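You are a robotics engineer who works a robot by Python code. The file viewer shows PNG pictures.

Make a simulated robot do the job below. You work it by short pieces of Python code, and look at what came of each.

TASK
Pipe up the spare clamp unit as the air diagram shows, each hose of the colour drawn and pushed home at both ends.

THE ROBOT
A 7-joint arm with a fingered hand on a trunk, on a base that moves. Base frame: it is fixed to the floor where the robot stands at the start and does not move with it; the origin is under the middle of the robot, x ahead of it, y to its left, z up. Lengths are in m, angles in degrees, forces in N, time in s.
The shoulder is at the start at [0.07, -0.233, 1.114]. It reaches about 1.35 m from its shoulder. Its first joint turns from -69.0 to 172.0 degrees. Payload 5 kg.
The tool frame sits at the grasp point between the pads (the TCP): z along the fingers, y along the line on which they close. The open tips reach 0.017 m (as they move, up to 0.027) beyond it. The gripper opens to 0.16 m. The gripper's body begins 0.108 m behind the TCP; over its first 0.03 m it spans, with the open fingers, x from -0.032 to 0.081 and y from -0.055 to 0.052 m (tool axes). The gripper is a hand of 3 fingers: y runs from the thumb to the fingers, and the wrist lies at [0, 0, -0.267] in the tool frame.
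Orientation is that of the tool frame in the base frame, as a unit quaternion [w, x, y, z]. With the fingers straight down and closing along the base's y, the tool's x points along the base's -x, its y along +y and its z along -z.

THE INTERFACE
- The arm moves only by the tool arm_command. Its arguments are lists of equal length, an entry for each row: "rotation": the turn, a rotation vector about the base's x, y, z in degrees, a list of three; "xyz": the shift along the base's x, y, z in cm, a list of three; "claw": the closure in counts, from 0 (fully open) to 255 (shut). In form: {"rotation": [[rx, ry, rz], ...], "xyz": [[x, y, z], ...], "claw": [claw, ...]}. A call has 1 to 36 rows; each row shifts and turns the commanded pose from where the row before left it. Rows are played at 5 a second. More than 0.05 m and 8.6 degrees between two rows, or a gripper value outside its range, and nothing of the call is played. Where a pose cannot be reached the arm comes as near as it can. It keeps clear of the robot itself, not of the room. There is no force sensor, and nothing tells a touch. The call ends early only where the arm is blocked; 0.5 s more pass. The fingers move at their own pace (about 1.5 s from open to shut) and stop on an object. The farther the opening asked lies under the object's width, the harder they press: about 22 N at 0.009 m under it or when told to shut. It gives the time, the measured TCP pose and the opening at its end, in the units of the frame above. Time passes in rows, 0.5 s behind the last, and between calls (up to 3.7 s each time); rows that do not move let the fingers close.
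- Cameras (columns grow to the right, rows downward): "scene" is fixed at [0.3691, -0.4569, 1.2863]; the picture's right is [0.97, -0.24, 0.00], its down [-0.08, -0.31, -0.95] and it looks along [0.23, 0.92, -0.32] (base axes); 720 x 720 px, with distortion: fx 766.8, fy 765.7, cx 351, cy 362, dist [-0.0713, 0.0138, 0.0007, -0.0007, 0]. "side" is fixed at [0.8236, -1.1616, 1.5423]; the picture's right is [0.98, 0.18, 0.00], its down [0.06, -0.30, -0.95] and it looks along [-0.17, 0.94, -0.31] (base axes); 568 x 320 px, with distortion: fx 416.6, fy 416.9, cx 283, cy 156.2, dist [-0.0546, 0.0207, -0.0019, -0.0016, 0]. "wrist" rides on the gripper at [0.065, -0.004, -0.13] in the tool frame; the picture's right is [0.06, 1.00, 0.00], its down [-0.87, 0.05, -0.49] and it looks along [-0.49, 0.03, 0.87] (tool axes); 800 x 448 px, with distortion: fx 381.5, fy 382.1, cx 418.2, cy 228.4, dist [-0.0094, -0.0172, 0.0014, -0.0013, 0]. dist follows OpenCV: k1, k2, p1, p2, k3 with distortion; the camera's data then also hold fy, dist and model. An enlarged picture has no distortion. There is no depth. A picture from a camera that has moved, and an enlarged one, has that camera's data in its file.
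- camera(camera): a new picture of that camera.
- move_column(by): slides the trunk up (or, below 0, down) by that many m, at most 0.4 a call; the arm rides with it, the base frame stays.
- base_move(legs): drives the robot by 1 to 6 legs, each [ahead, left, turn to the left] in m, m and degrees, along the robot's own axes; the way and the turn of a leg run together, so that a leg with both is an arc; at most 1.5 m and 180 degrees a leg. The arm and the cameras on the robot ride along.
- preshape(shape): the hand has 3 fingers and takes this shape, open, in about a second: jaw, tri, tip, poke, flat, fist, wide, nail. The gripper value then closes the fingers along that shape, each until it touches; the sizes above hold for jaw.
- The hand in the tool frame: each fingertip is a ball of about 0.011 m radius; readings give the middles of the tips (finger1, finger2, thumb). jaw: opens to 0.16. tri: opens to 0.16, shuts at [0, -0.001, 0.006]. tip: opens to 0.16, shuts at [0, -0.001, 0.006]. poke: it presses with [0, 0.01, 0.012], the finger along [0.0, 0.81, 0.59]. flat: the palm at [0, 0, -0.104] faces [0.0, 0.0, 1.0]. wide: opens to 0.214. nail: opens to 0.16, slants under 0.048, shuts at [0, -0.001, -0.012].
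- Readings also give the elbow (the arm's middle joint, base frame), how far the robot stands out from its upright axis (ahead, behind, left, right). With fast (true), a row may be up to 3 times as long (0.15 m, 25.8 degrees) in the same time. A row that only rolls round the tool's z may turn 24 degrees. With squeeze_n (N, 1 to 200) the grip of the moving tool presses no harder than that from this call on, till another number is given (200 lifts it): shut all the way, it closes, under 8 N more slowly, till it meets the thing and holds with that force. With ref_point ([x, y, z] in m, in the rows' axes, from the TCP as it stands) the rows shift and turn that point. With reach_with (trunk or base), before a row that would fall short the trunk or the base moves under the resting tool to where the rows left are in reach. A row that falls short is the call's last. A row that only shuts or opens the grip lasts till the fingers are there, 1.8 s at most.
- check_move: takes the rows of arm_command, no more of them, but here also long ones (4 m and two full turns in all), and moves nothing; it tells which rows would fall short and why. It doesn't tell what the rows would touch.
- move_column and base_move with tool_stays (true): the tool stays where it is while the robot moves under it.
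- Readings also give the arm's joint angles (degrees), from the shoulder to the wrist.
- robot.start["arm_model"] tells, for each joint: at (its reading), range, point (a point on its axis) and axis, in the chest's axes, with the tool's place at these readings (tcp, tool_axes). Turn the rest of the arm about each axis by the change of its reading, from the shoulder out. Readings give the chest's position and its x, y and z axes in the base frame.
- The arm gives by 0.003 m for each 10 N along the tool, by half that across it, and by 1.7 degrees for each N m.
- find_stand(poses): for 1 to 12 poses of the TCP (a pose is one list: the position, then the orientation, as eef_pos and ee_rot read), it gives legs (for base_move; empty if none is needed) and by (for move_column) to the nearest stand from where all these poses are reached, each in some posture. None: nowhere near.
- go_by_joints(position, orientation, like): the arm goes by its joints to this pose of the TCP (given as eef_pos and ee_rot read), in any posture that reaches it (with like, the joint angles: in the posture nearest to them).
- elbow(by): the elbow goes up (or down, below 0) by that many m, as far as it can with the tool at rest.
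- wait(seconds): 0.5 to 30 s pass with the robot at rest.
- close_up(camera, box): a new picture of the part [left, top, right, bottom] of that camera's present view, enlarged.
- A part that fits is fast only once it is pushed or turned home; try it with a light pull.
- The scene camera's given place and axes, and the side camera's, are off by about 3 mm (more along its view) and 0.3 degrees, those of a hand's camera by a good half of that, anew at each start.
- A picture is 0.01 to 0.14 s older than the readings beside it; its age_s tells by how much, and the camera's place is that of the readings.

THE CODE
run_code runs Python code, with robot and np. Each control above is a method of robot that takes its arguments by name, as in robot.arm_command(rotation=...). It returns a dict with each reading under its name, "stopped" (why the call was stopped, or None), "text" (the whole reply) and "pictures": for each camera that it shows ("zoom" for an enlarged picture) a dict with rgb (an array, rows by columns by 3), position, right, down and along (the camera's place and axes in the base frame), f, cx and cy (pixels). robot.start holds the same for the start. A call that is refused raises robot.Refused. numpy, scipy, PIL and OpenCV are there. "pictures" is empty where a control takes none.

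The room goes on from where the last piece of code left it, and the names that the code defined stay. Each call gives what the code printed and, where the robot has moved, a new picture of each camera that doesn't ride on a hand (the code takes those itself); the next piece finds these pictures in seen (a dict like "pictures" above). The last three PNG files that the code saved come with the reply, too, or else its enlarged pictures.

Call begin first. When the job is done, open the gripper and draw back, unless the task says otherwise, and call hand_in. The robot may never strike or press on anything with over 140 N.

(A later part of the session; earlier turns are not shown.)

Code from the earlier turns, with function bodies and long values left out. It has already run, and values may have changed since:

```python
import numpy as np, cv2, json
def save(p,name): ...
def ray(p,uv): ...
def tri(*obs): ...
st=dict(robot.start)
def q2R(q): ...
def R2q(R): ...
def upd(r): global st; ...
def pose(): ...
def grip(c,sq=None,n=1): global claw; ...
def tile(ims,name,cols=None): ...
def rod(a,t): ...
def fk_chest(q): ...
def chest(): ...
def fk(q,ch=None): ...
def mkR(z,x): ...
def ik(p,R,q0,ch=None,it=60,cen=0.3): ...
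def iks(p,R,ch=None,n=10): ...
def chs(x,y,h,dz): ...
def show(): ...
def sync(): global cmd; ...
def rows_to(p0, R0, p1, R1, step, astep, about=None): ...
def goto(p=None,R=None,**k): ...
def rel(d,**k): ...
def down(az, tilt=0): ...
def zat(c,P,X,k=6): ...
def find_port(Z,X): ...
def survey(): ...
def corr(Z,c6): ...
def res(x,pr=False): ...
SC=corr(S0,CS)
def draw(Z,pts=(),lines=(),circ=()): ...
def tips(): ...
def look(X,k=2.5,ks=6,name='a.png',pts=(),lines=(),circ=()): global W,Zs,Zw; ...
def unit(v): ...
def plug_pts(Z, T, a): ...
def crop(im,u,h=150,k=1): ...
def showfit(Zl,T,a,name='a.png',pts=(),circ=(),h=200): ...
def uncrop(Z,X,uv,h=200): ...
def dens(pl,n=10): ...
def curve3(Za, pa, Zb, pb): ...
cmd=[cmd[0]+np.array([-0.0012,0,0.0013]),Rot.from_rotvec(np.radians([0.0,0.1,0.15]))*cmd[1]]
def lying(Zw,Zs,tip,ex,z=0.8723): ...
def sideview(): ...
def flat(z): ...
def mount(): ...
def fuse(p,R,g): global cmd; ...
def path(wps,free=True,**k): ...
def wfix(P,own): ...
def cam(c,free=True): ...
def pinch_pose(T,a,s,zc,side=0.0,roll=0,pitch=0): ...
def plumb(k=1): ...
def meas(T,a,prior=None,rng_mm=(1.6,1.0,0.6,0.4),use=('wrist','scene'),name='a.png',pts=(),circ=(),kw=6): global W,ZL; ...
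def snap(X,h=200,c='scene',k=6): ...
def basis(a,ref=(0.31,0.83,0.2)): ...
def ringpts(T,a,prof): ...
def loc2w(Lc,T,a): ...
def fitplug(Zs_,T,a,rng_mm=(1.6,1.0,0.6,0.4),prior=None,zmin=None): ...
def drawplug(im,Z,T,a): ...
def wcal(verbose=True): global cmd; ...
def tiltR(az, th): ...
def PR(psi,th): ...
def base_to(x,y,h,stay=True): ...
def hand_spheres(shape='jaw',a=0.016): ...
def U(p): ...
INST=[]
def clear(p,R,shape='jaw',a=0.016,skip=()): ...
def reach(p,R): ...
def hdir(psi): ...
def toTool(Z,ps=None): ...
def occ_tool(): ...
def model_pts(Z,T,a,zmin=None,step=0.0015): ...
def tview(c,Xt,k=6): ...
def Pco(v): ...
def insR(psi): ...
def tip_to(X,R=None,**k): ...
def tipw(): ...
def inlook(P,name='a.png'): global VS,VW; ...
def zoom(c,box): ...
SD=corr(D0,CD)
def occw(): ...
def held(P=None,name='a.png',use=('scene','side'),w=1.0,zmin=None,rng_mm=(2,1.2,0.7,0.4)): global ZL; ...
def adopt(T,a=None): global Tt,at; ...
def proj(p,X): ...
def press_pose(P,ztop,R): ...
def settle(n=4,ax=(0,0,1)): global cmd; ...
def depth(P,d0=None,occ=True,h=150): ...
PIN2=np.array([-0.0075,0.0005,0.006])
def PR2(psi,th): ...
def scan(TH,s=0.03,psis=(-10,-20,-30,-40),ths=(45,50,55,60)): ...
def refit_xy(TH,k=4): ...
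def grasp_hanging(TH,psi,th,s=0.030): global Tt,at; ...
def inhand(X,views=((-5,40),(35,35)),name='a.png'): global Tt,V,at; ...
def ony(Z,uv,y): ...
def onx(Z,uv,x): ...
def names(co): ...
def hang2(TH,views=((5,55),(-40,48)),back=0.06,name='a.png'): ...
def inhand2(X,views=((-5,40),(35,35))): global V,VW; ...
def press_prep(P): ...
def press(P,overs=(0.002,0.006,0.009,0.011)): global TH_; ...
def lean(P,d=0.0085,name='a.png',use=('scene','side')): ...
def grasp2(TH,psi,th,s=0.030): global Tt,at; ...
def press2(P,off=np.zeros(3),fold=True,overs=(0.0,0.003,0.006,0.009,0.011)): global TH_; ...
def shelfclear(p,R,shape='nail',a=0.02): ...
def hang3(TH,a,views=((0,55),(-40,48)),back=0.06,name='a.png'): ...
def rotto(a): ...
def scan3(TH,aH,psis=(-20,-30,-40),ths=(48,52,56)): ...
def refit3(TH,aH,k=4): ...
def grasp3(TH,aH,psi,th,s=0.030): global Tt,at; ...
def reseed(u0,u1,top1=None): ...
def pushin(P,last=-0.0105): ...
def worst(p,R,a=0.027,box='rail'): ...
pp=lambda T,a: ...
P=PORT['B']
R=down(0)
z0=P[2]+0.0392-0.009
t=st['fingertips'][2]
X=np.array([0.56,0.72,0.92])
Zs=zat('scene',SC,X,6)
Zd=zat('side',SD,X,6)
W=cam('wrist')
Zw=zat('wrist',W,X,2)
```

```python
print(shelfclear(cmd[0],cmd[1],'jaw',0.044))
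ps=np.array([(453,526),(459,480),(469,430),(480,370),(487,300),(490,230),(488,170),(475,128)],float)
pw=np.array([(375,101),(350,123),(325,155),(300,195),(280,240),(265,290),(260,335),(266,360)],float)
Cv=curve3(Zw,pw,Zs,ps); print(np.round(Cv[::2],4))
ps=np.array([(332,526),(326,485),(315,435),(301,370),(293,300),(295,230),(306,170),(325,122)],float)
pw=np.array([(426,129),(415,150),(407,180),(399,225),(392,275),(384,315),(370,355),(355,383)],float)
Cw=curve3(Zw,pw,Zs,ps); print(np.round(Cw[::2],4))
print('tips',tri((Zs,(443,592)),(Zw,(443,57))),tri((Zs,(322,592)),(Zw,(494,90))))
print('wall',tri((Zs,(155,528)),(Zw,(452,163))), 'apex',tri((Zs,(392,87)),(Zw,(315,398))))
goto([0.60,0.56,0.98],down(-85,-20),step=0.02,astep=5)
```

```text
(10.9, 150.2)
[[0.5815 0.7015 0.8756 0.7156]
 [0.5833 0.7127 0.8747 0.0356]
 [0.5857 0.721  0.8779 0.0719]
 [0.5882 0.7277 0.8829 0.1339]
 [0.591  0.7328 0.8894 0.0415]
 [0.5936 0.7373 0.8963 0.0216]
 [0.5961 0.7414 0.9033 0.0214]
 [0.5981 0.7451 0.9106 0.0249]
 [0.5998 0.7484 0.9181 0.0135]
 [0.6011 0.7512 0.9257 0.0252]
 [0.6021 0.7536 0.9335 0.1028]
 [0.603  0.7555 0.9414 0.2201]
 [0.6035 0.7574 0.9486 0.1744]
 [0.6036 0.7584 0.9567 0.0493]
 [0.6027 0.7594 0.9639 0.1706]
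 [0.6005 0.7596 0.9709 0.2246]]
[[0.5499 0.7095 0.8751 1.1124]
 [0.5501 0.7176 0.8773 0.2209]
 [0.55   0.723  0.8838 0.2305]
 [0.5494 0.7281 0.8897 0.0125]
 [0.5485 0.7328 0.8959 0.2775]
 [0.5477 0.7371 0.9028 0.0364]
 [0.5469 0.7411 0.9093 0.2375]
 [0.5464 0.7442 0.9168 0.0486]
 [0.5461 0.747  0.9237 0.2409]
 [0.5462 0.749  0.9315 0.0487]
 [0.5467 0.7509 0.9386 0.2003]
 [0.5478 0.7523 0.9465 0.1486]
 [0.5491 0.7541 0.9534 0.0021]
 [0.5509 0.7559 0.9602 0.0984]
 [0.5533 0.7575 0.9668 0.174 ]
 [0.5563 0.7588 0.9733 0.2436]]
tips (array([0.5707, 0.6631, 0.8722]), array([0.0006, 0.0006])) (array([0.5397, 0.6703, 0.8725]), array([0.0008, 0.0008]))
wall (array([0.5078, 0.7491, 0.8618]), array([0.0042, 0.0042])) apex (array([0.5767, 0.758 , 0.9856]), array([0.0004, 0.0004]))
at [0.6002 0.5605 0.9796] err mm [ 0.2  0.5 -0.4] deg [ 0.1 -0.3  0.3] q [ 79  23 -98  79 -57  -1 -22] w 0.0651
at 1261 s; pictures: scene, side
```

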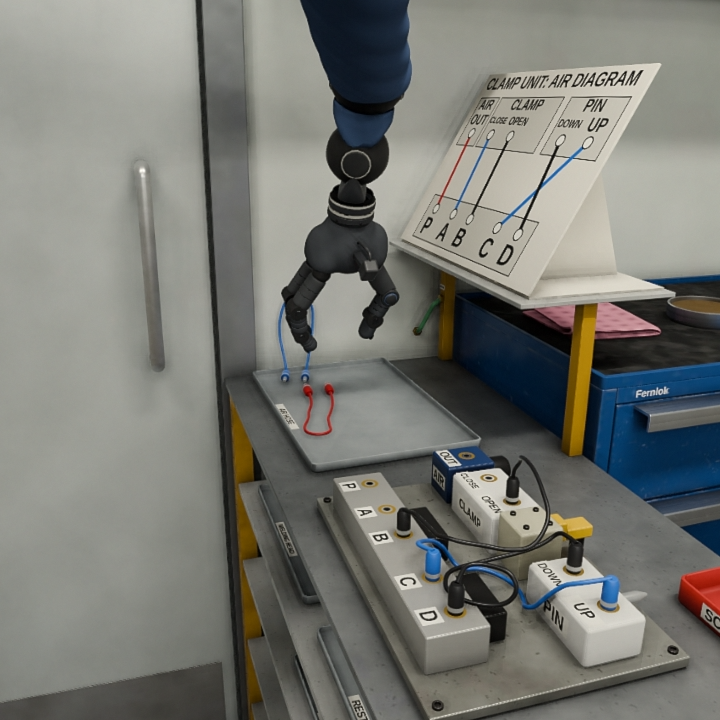

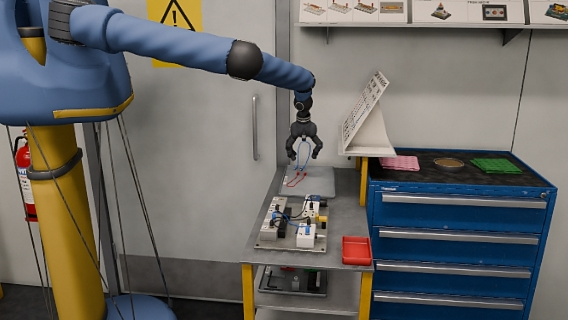

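```python
Gh=np.array([0.5943,0.7384,0.898]); dh=unit(np.array([0.5981,0.7451,0.9106])-np.array([0.5882,0.7277,0.8829]))
zt=unit(np.array([-0.06,np.sin(np.radians(52)),-np.cos(np.radians(52))])); xt=-unit(dh-zt*(zt@dh))
R=mkR(zt,xt); G=Gh+zt*0.008
c,r=hand_spheres('nail',0.02); X=G+R.apply(c)
print('zt.dh',zt@dh,'wall',(0.760-X[:,1]-r).min(),'low',np.sort(X[:,2]-r)[:5],shelfclear(G,R),reach(G,R),reach(G-zt*0.12,R))
upd(robot.preshape(shape='nail')); grip(229)
goto(G-zt*0.10,R,step=0.015,astep=4)
goto(G-zt*0.028,R,step=0.008); settle(2); print(st['elbow'])
look(Gh,2.5,6,pts=[Gh,G])
print(np.round(cmd[1].inv().apply(Cv[6:16:2,:3]-cmd[0])*1000,1))
```

```text
zt.dh -0.11497151799978685 wall 0.0010732429781272878 low [0.8787 0.8804 0.8821 0.8821 0.8825] (85.4, -13.9) True True
at [0.6007 0.6664 0.9542] err mm [ 0.9  0.4 -0.3] deg [-0.3  0.3 -0. ] q [ 62  25 -84  73 -33   8 -17] w 0.0163
at [0.5939 0.7239 0.9103] err mm [-1.6  1.2  0. ] deg [-0.3  0.3 -0. ] q [ 61  18 -85  65 -31   8 -19] w 0.0163
settle [0.1 0.4 1.5] sd [0.8 0.1 0.4]
[0.42, 0.0799, 1.2737]
[[ 21.   -0.4  21.7]
 [ 12.3  -0.6  21.4]
 [  3.7  -0.8  20.5]
 [ -4.7  -0.7  19.2]
 [-13.   -0.3  17.5]]
at 1271 s; pictures: scene, side, a.png
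```

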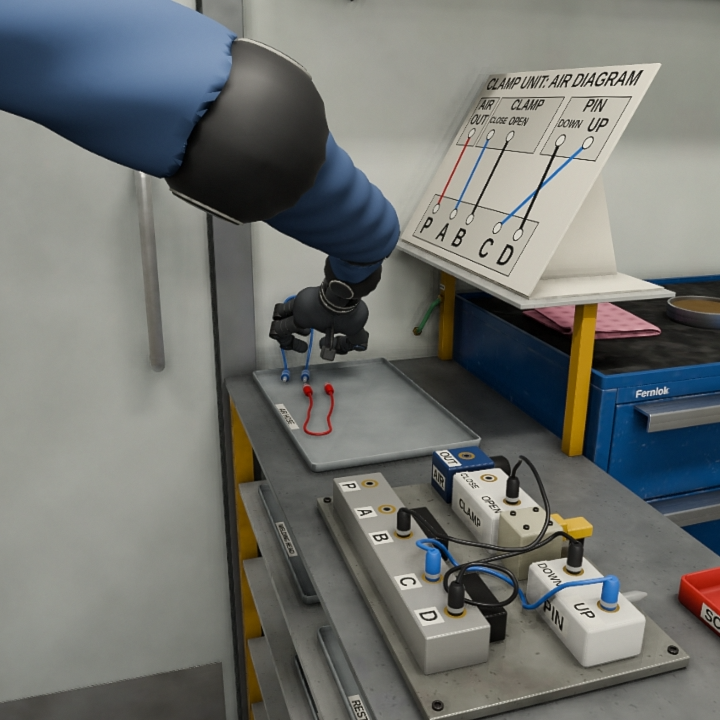

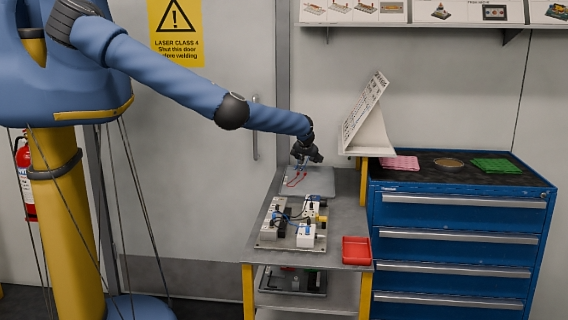

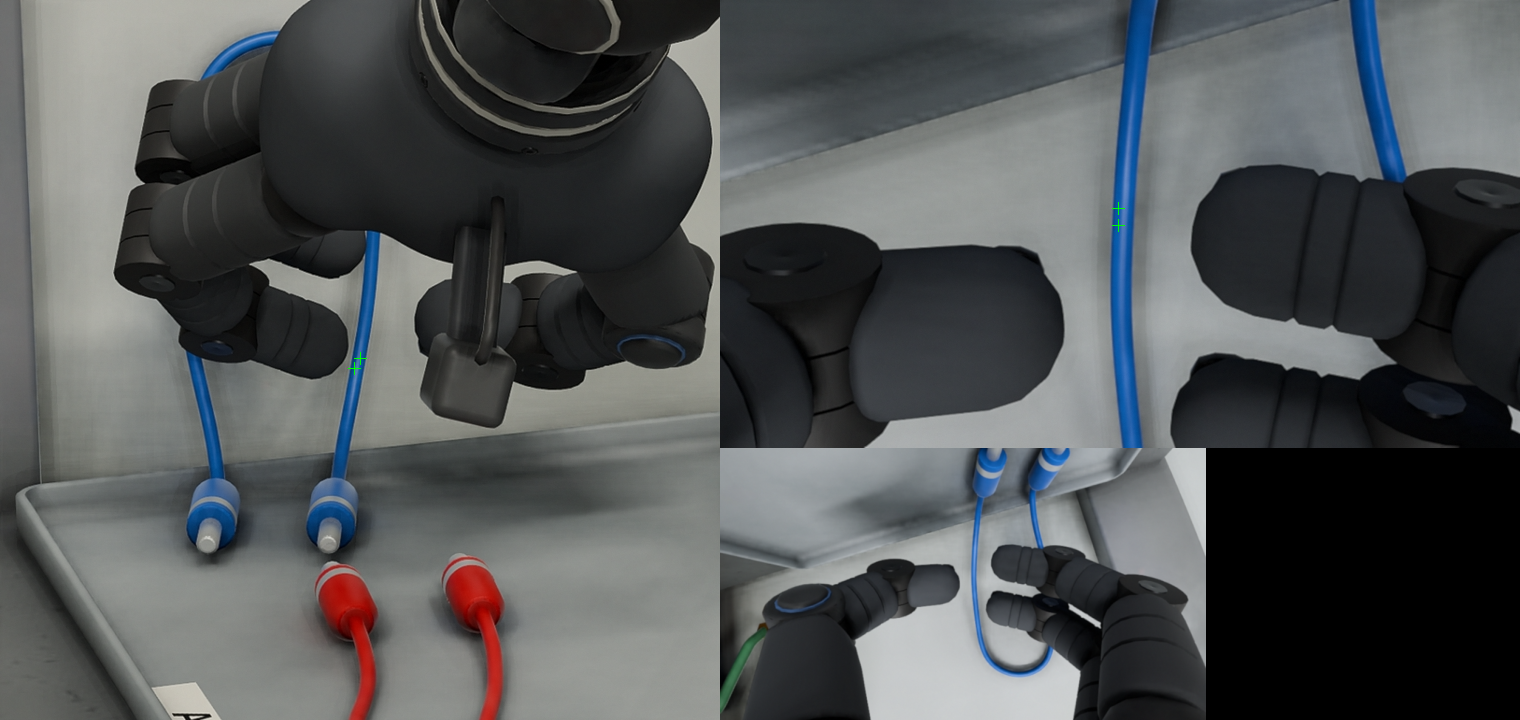

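```python
goto(G-zt*0.001,step=0.004,free=False)
W=cam('wrist',free=False); im1=zat('wrist',W,Gh,2.0)['rgb']
grip(255,sq=3,n=3); print(st['fingertips'])
goto(G-zt*0.025+[0,0,0.004],step=0.004,free=False)
goto(G-zt*0.055+[0,0,0.015],step=0.007); print(st['fingertips'])
look(cmd[0]-[0,0,0.01],1.5,5); save(im1,'b.png')
```

```text
at [0.5942 0.7446 0.893 ] err mm [ 0.3  0.7 -0.7] deg [0.  0.1 0.1] q [ 60  15 -85  61 -30  10 -20] w 0.0163
[[0.0153, 0.0058, -0.0113], [-0.0149, 0.0052, -0.0115], [-0.0002, -0.0104, -0.012]]
at [0.597  0.7251 0.9119] err mm [ 1.7  0.1 -0.5] deg [ 0.2 -0.   0. ] q [ 61  18 -85  65 -32   8 -19] w 0.0
at [0.5967 0.7009 0.9433] err mm [-0.4 -0.5  1.4] deg [ 0.2 -0.   0. ] q [ 62  22 -83  71 -33   7 -17] w 0.0
[[0.0152, 0.0059, -0.0103], [-0.0149, 0.0052, -0.0115], [0.0001, -0.0085, -0.012]]
at 1278 s; pictures: scene, side, a.png, b.png
```

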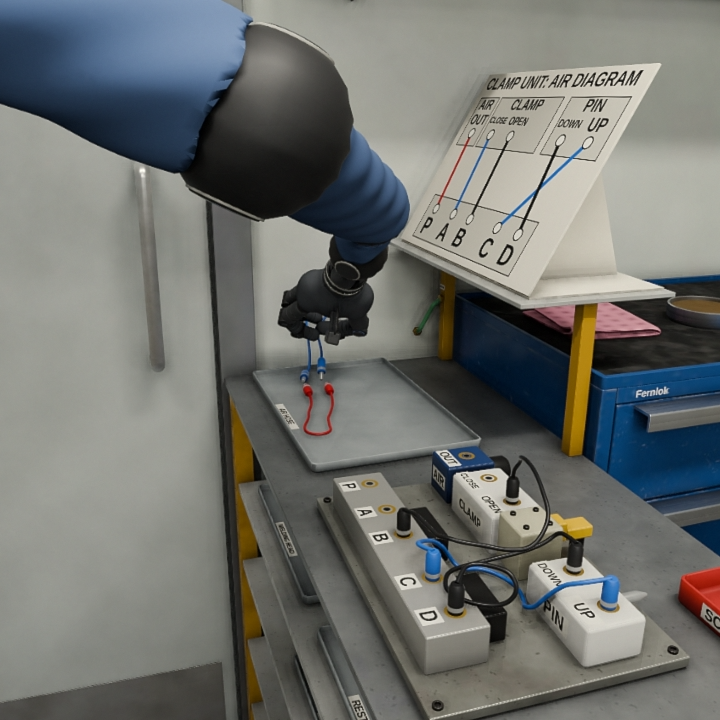

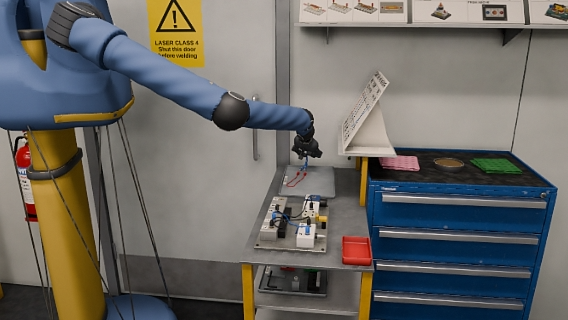

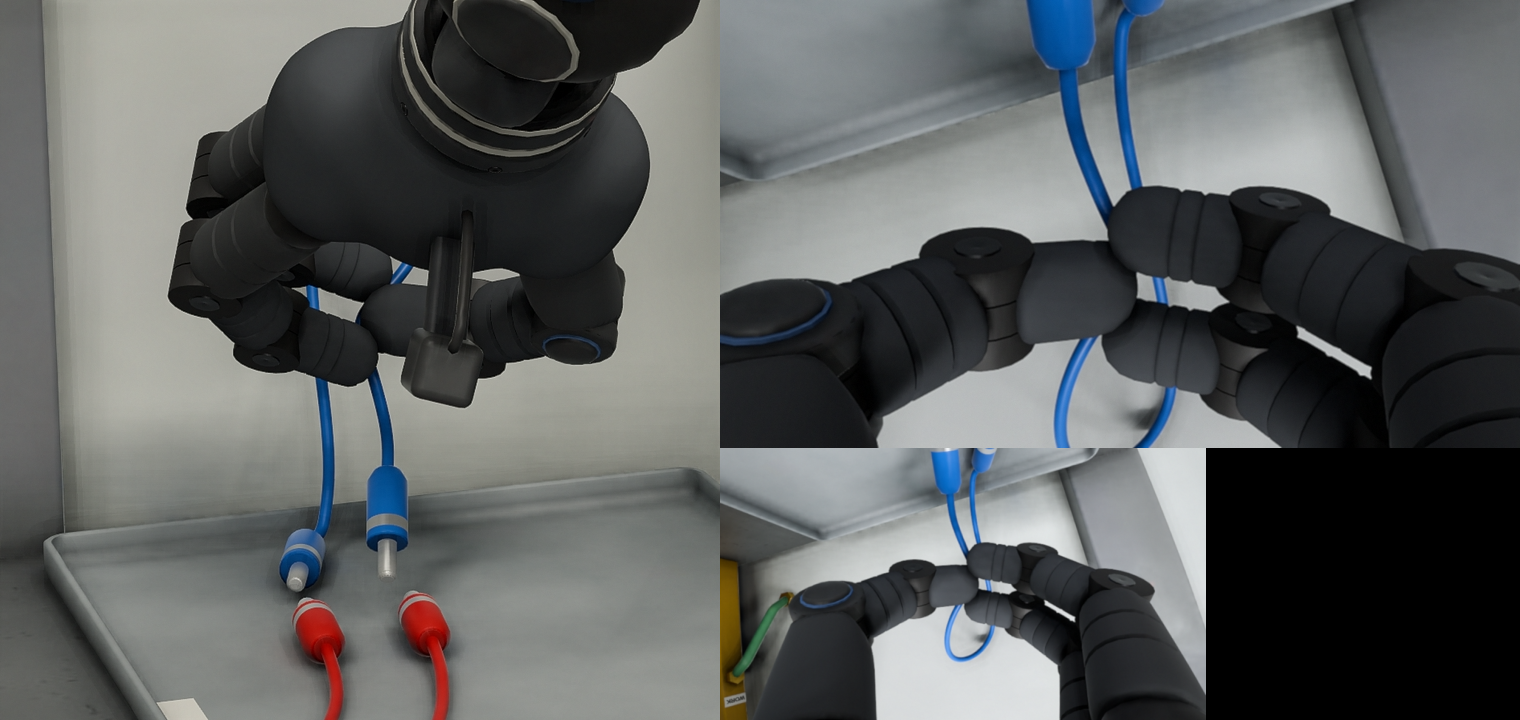

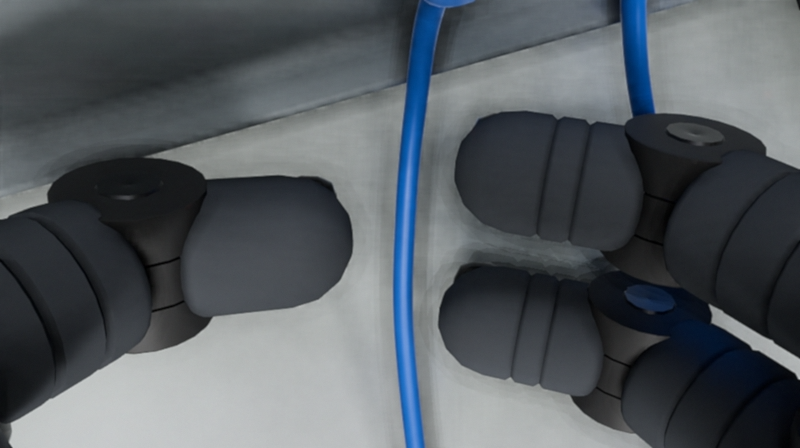

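```python
goto([0.605,0.68,1.03],step=0.01,verbose=False)
goto([0.605,0.66,1.13],step=0.01); print(st['elbow'],st['fingertips'])
look(cmd[0]-[0,0,0.1],1.0,3,name='b.png')
path([([0.60,0.52,1.135],None),([0.58,0.40,1.135],down(-85,-25)),([0.48,0.33,1.135],down(-45)),([0.41,0.21,1.135],down(0))],step=0.012,astep=4)
upd(robot.wait(seconds=1)); settle(1)
look(cmd[0]-[0,0,0.12],1.0,2.2)
```

```text
at [0.6048 0.6609 1.1286] err mm [-0.2  0.9 -1.4] deg [-0.1  0.  -0.1] q [ 71  29 -78  85 -43   5  -7] w 0.0
[0.4604, -0.0162, 1.364] [[0.0152, 0.0059, -0.0103], [-0.0149, 0.0052, -0.0115], [0.0001, -0.0085, -0.012]]
at [0.4109 0.2107 1.1342] err mm [ 0.9  0.7 -0.8] deg [-0.1  0.3  0.2] q [ 111   47 -121  129  -69    1  -82] w 0.0
settle [ 0.7 -0.2 -0.1] sd [0.3 0.4 0.2]
at 1298 s; pictures: scene, side, b.png, a.png
```

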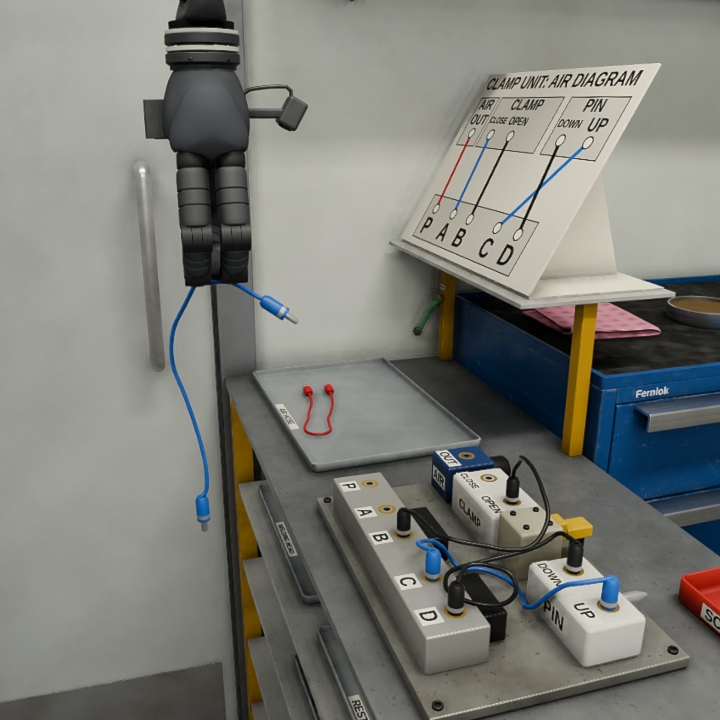

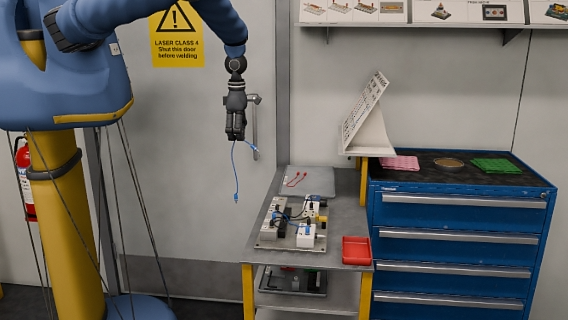

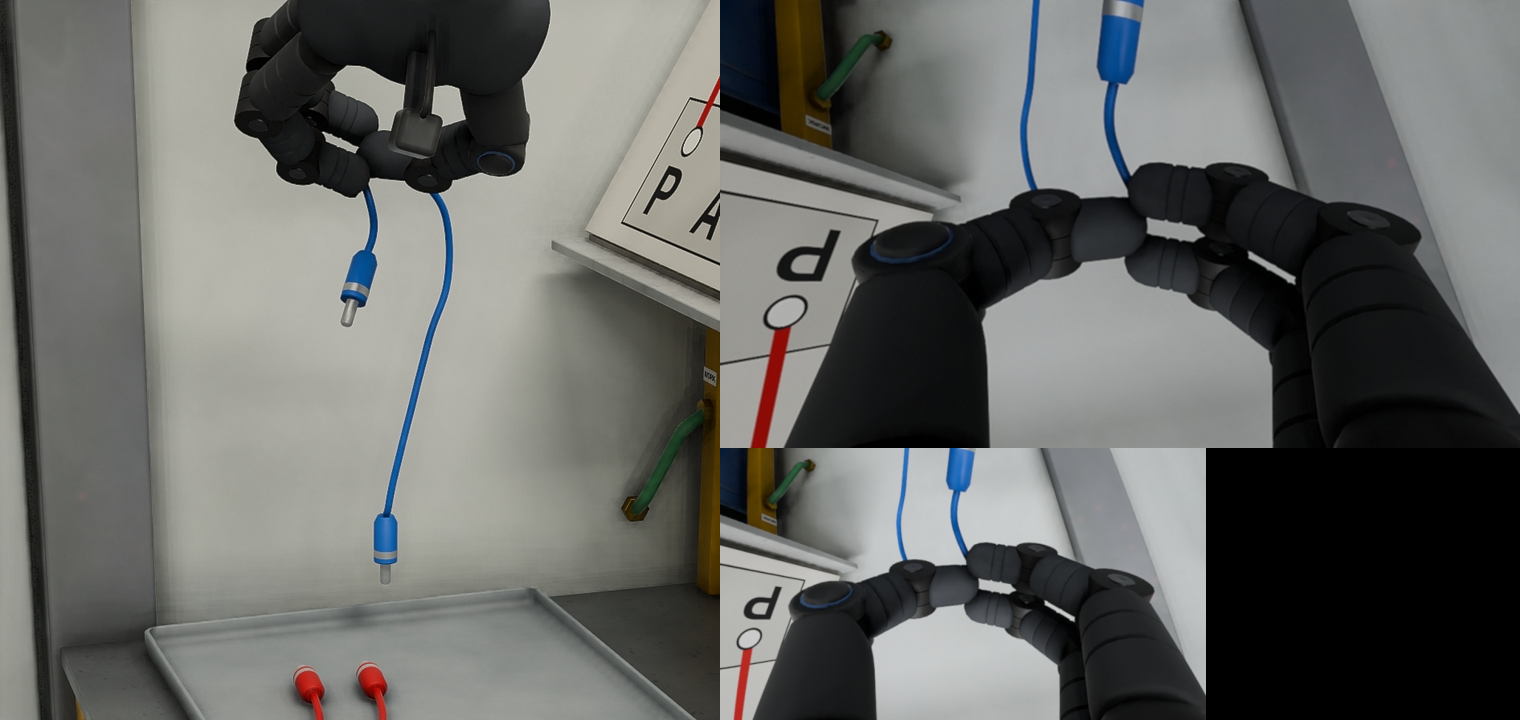

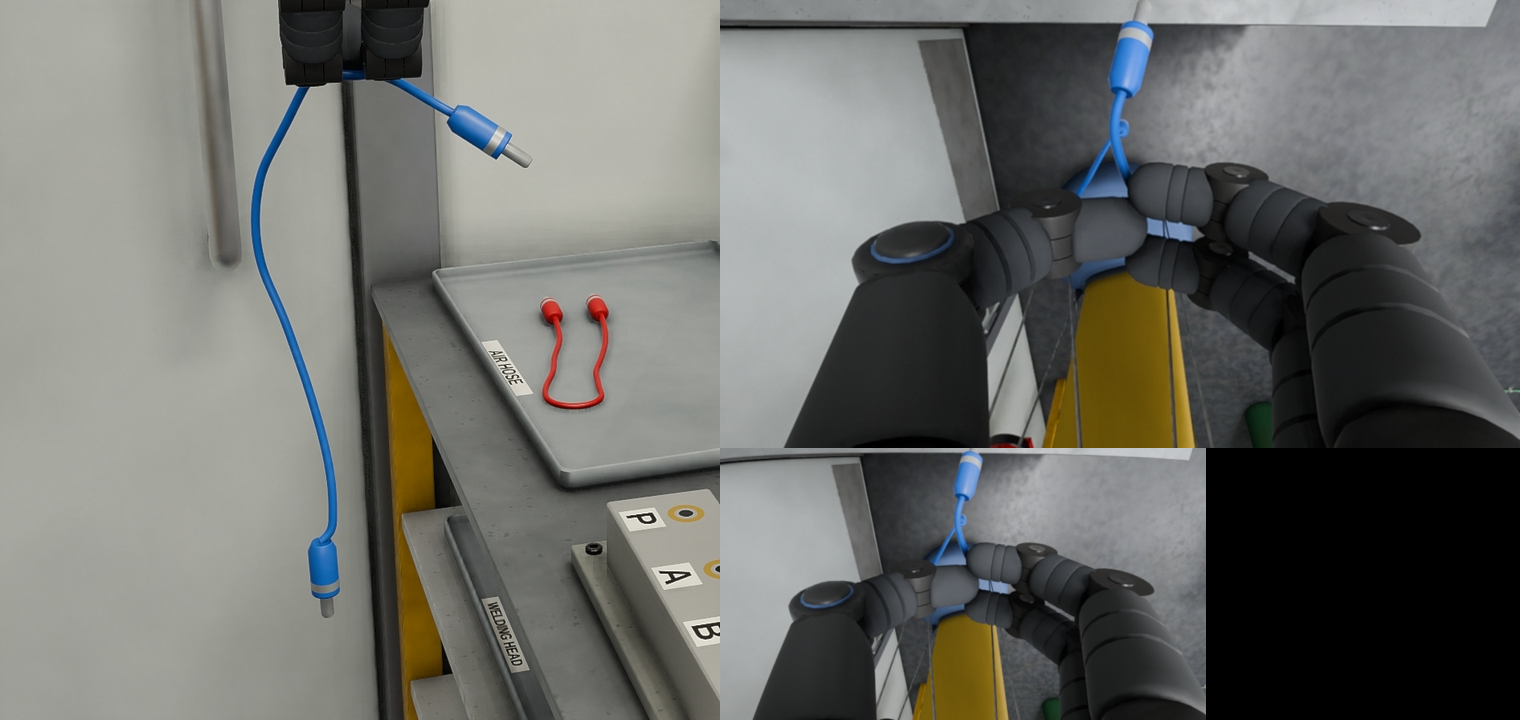

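```python
path([([0.435,0.205,1.04],None),([0.50,0.205,1.0],None),([0.605,0.205,0.975],None)],step=0.01)
upd(robot.wait(seconds=0.5))
goto([0.612,0.205,0.938],step=0.006)
upd(robot.wait(seconds=1))
look(np.array([0.57,0.21,0.87]),1.0,2.2)
```

```text
at [0.6053 0.2057 0.9743] err mm [ 0.3  0.7 -0.7] deg [-0.1 -0.4 -0.2] q [  95   42 -122   97  -62    0 -107] w 0.0
at [0.6112 0.2065 0.9389] err mm [-0.8  1.5  0.9] deg [-0.1 -0.3 -0.1] q [  94   41 -124   95  -59    0 -108] w 0.0
at 1308 s; pictures: scene, side, a.png
```

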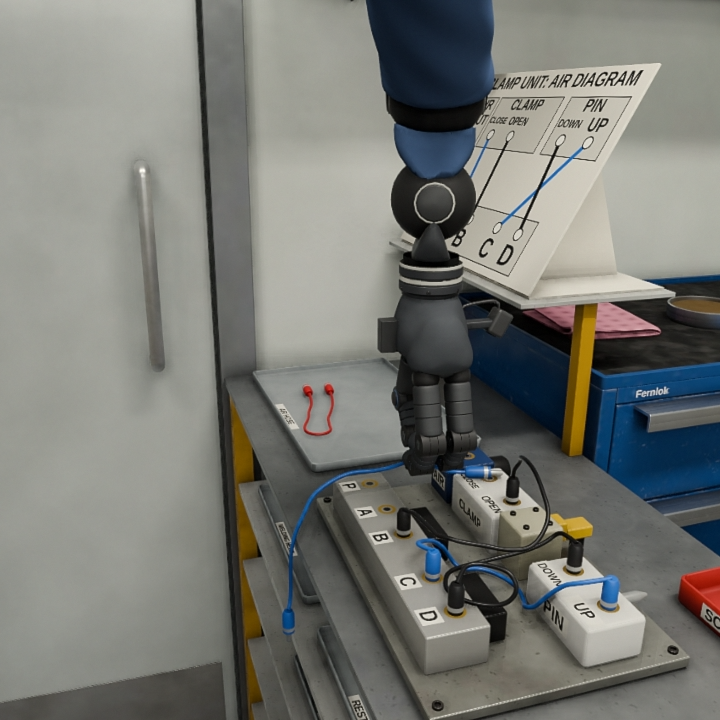

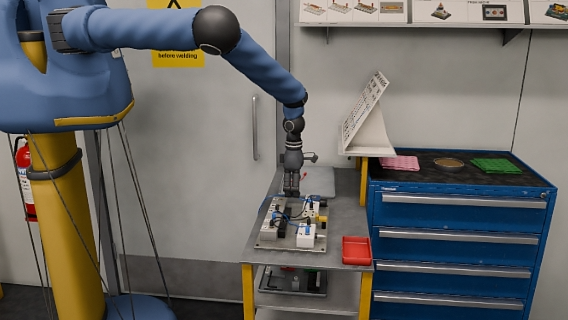

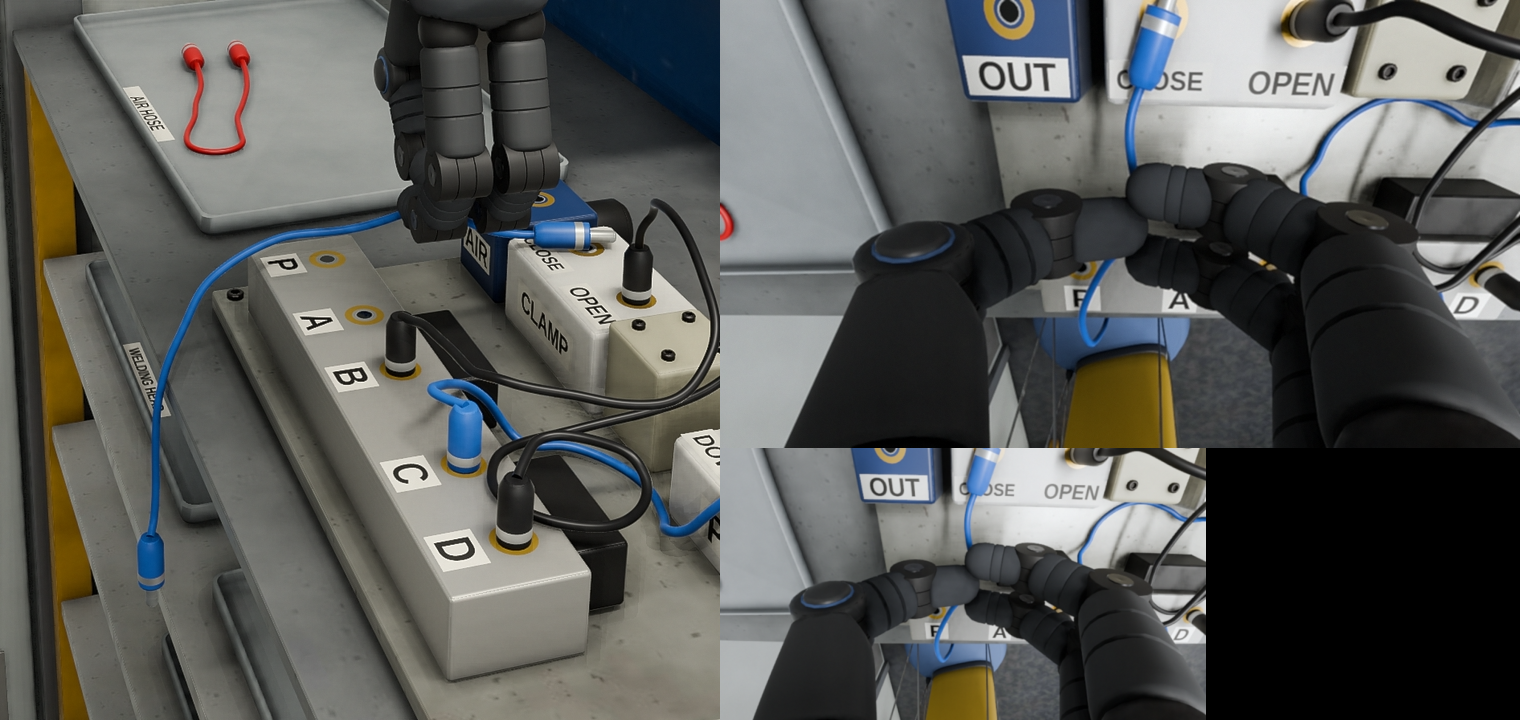

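```python
goto([0.60,0.205,0.985],step=0.008,verbose=False)
goto([0.565,0.205,0.995],down(0,-25),step=0.008,astep=3,verbose=False)
goto([0.572,0.205,0.945],step=0.007); upd(robot.wait(seconds=0.5))
im1=zat('scene',SC,np.array([0.60,0.21,0.90]),4)['rgb']
goto([0.585,0.205,0.932],step=0.004,verbose=False)
goto([0.61,0.205,0.922],down(0,-8),step=0.004,astep=2); upd(robot.wait(seconds=0.5))
look(np.array([0.60,0.21,0.90]),1.0,4); save(im1,'b.png')
```

```text
at [0.5713 0.2058 0.9434] err mm [-0.7  0.8 -1.6] deg [-0.2 -0.1  0.2] q [  90   35 -123   79  -69   28 -118] w 0.0
at [0.6096 0.2053 0.9224] err mm [-0.4  0.3  0.4] deg [ 0.2 -0.1 -0. ] q [  90   39 -122   87  -61    9 -112] w 0.0
at 1319 s; pictures: scene, side, a.png, b.png
```

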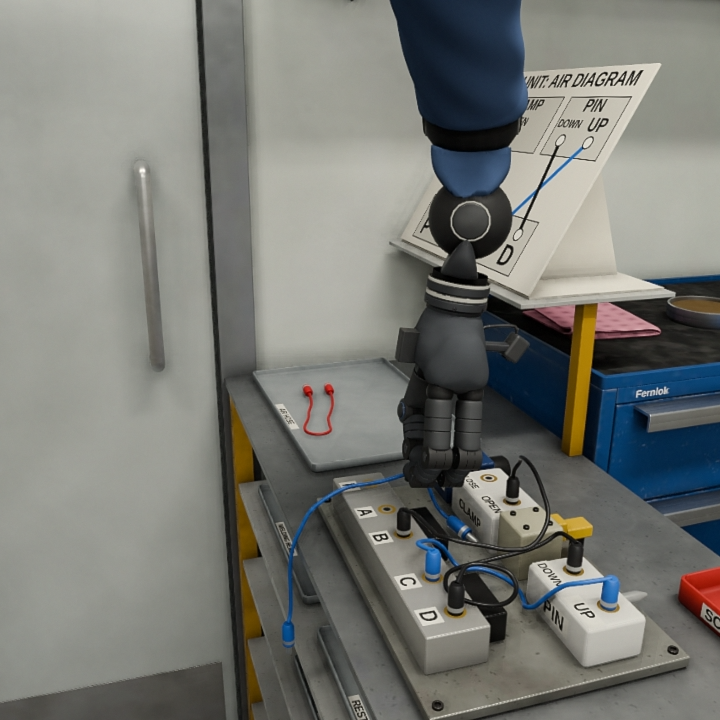

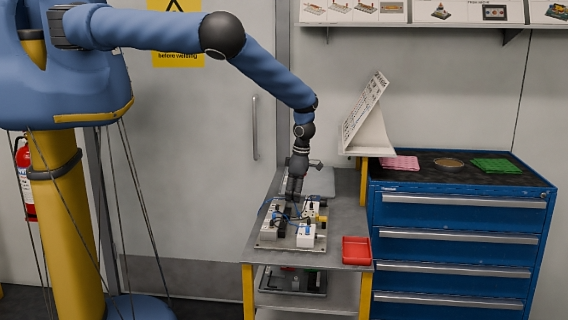

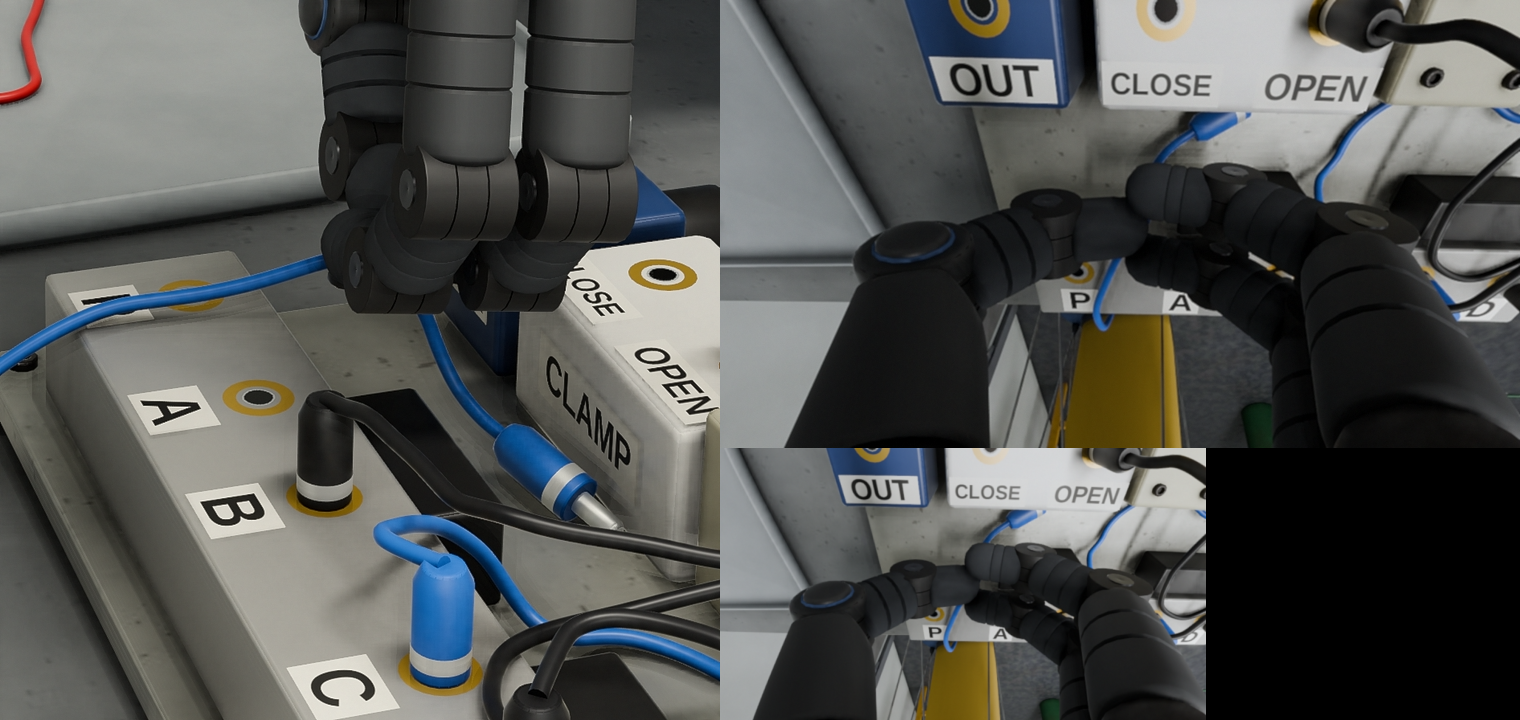

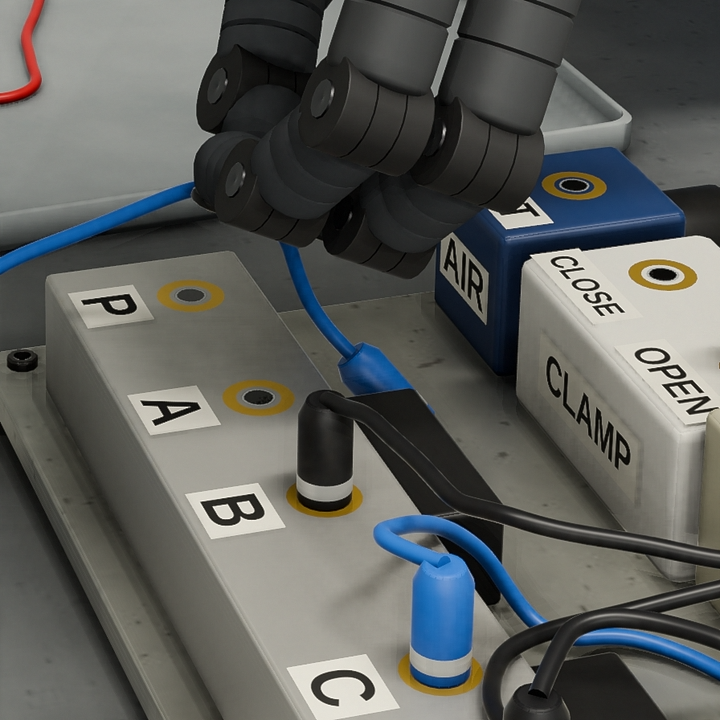

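```python
goto([0.61,0.203,0.917],down(0,-3),step=0.004,astep=2)
for c in (248,242,235,225): grip(c)
upd(robot.wait(seconds=0.5))
rel([0,0,0.03],step=0.005); rel([0,0.01,0.07],step=0.012)
upd(robot.preshape(shape='jaw')); grip(203)
look(np.array([0.56,0.21,0.84]),1.0,2.2)
```

```text
at [0.6108 0.2029 0.9185] err mm [ 0.8 -0.1  1.5] deg [ 0.1 -0.  -0. ] q [  92   40 -124   91  -58    3 -109] w 0.0
at [0.611  0.2027 0.947 ] err mm [ 0.7 -0.3 -0.5] deg [ 0.2 -0.   0.1] q [  94   41 -123   93  -60    4 -109] w 0.0177
at [0.6112 0.2135 1.0177] err mm [0.7 0.6 0.4] deg [ 0.1 -0.   0.1] q [  99   42 -121   96  -65    6 -107] w 0.0177
at 1331 s; pictures: scene, side, a.png
```

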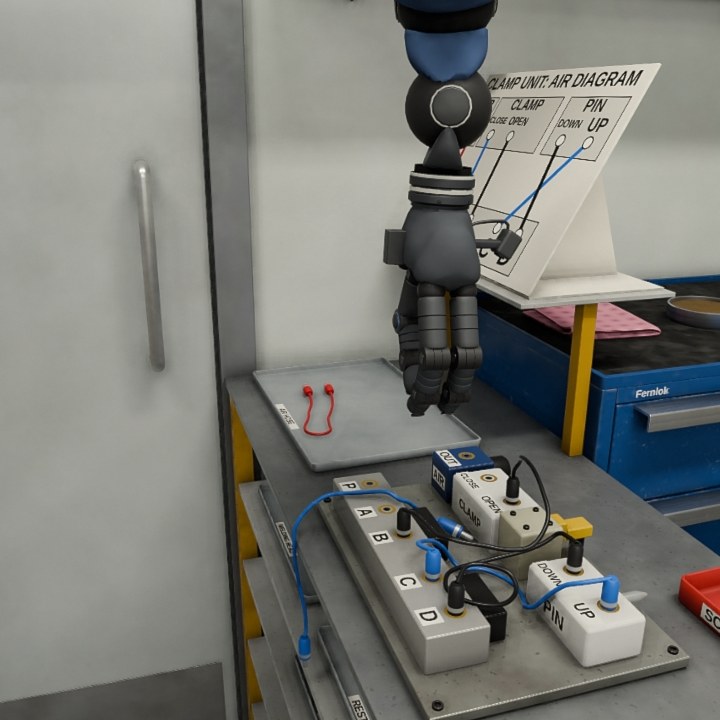

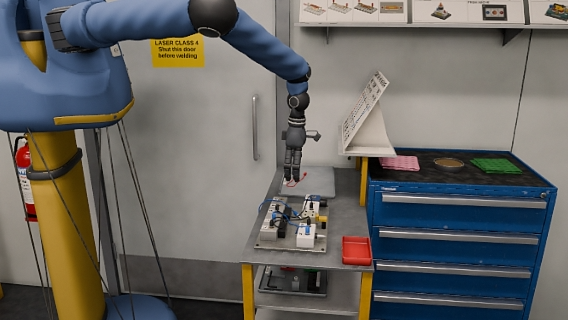

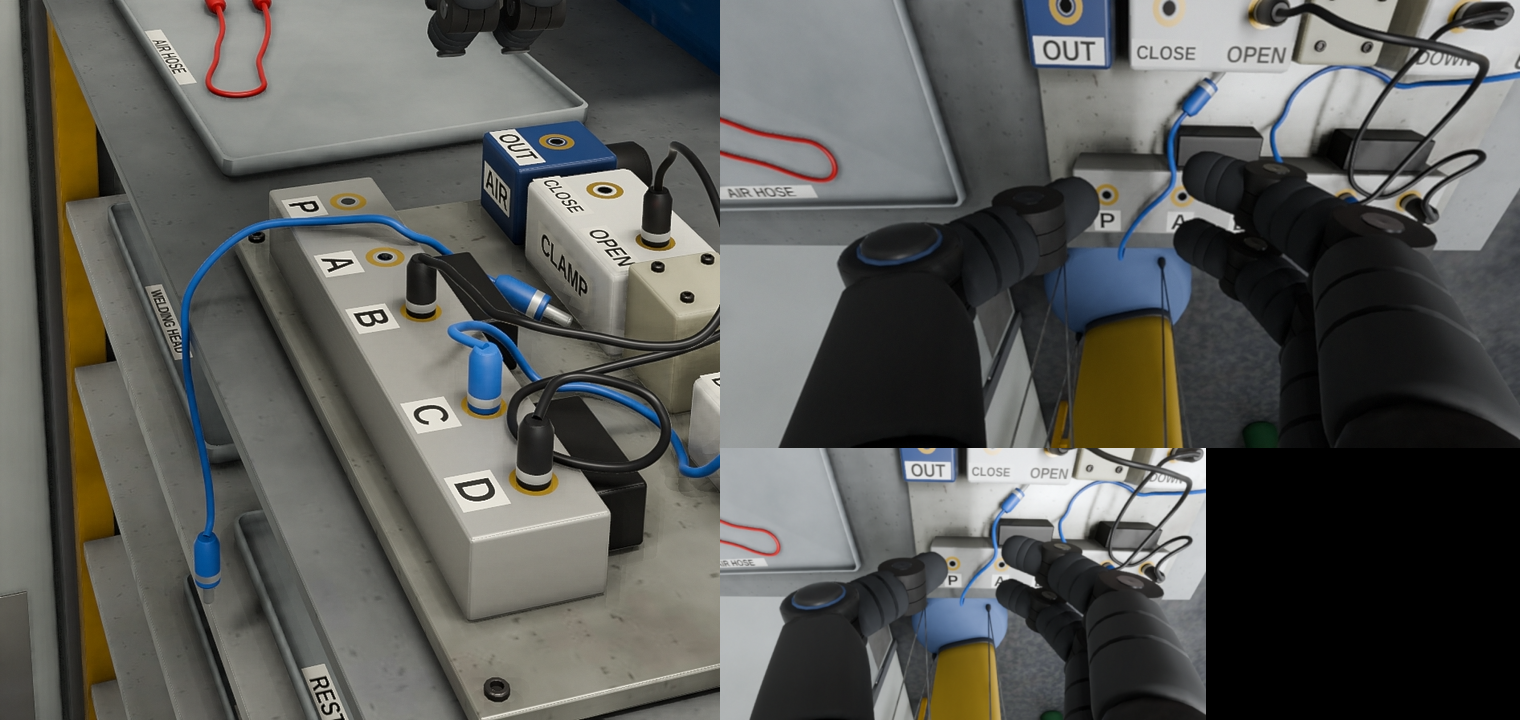

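```python
goto([0.50,0.22,1.03],down(0),step=0.02)
base_to(-0.34,0.07,20)
R=PR2(-30,48)
goto([0.40,0.22,0.98],R,step=0.02,astep=5)
TH=np.array([0.483,0.208,0.712])
goto(TH+[0,0,0.03]-R.apply(PIN2)-0.08*hdir(-30),R,step=0.02); settle(2)
look(TH+[0,0,0.02],2.5,6,pts=[TH])
```

```text
at [0.5003 0.2207 1.0291] err mm [ 0.3  0.7 -0.9] deg [-0.2 -0.  -0. ] q [ 100   45 -121  114  -65   -3  -94] w 0.0331
base [-0.3432, 0.0695, 19.6] tool err [-0.9  1.8  0.6] q [  97.   25. -117.   87.  -66.    7.  -99.] elbow [0.3609, -0.1476, 1.5643]
at [0.4002 0.2205 0.9812] err mm [0.2 0.5 1.2] deg [0.3 0.1 0.1] q [  99   -9 -144   98  -80  -14  -49] w 0.0331
at [0.4162 0.252  0.7505] err mm [0.2 0.1 0. ] deg [0.  0.1 0.1] q [  73   -9 -141   66  -79  -27  -64] w 0.0331
settle [ 0.2 -1.5  1.1] sd [0.2 0.5 0.5]
at 1344 s; pictures: scene, side, a.png
```

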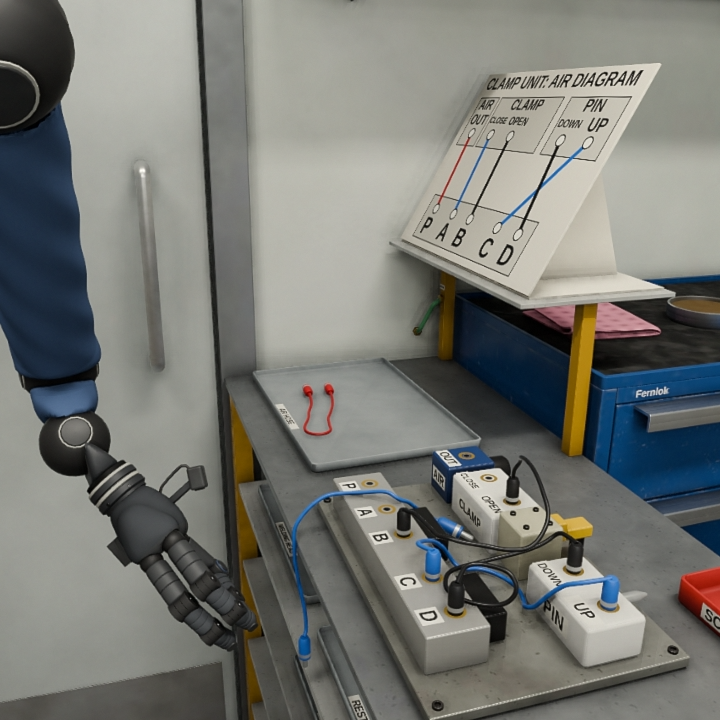

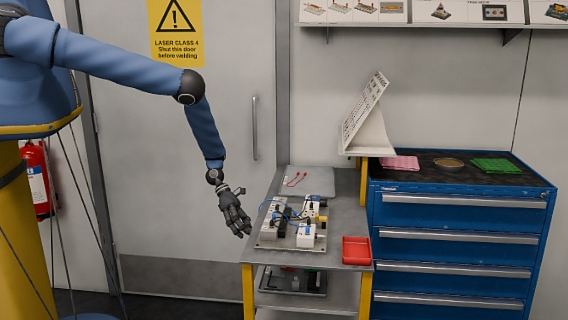

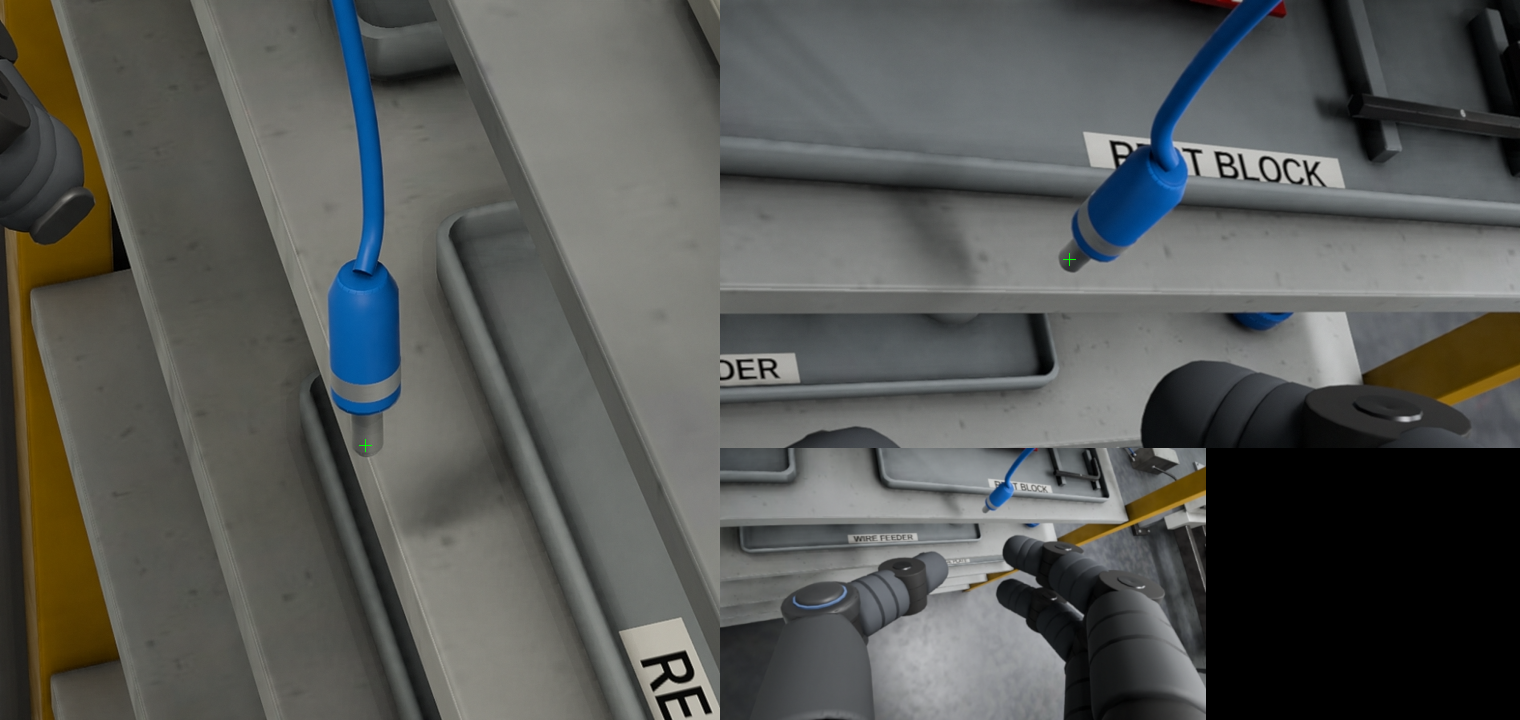

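```python
TH,e=tri((Zs,(368,451)),(Zw,(1069-720,264))); print(TH,e)
TH,aH=hang3(TH,np.array([0,0,1.]),back=0.07)
scan(TH+aH*0.03-[0,0,0.03],psis=(-12,-18,-24,-30),ths=(44,48,52))
```

```text
[0.483  0.2074 0.7109] [0.0005 0.0005]
settle [ 0.1  1.3 -1.4] sd [0.5 0.2 0.7]
settle [-0.3 -1.2 -0.1] sd [0.1 0.2 0.3]
hang [0.4822 0.2087 0.7103] [-0.0201  0.0077  0.9998] moved [-0.8  1.3 -0.6]
-12 ['44:rail 6 ok', '48:rail 10 ok', '52:rail 14 ok']
-18 ['44:rail 9 ok', '48:rail 13 ok', '52:rail 16 ok']
-24 ['44:top 8 ok', '48:top 13 ok', '52:rail 18 ok']
-30 ['44:top 4 ok', '48:top 6 ok', '52:top 11 ok']
at 1351 s; pictures: scene, side, a.png
```

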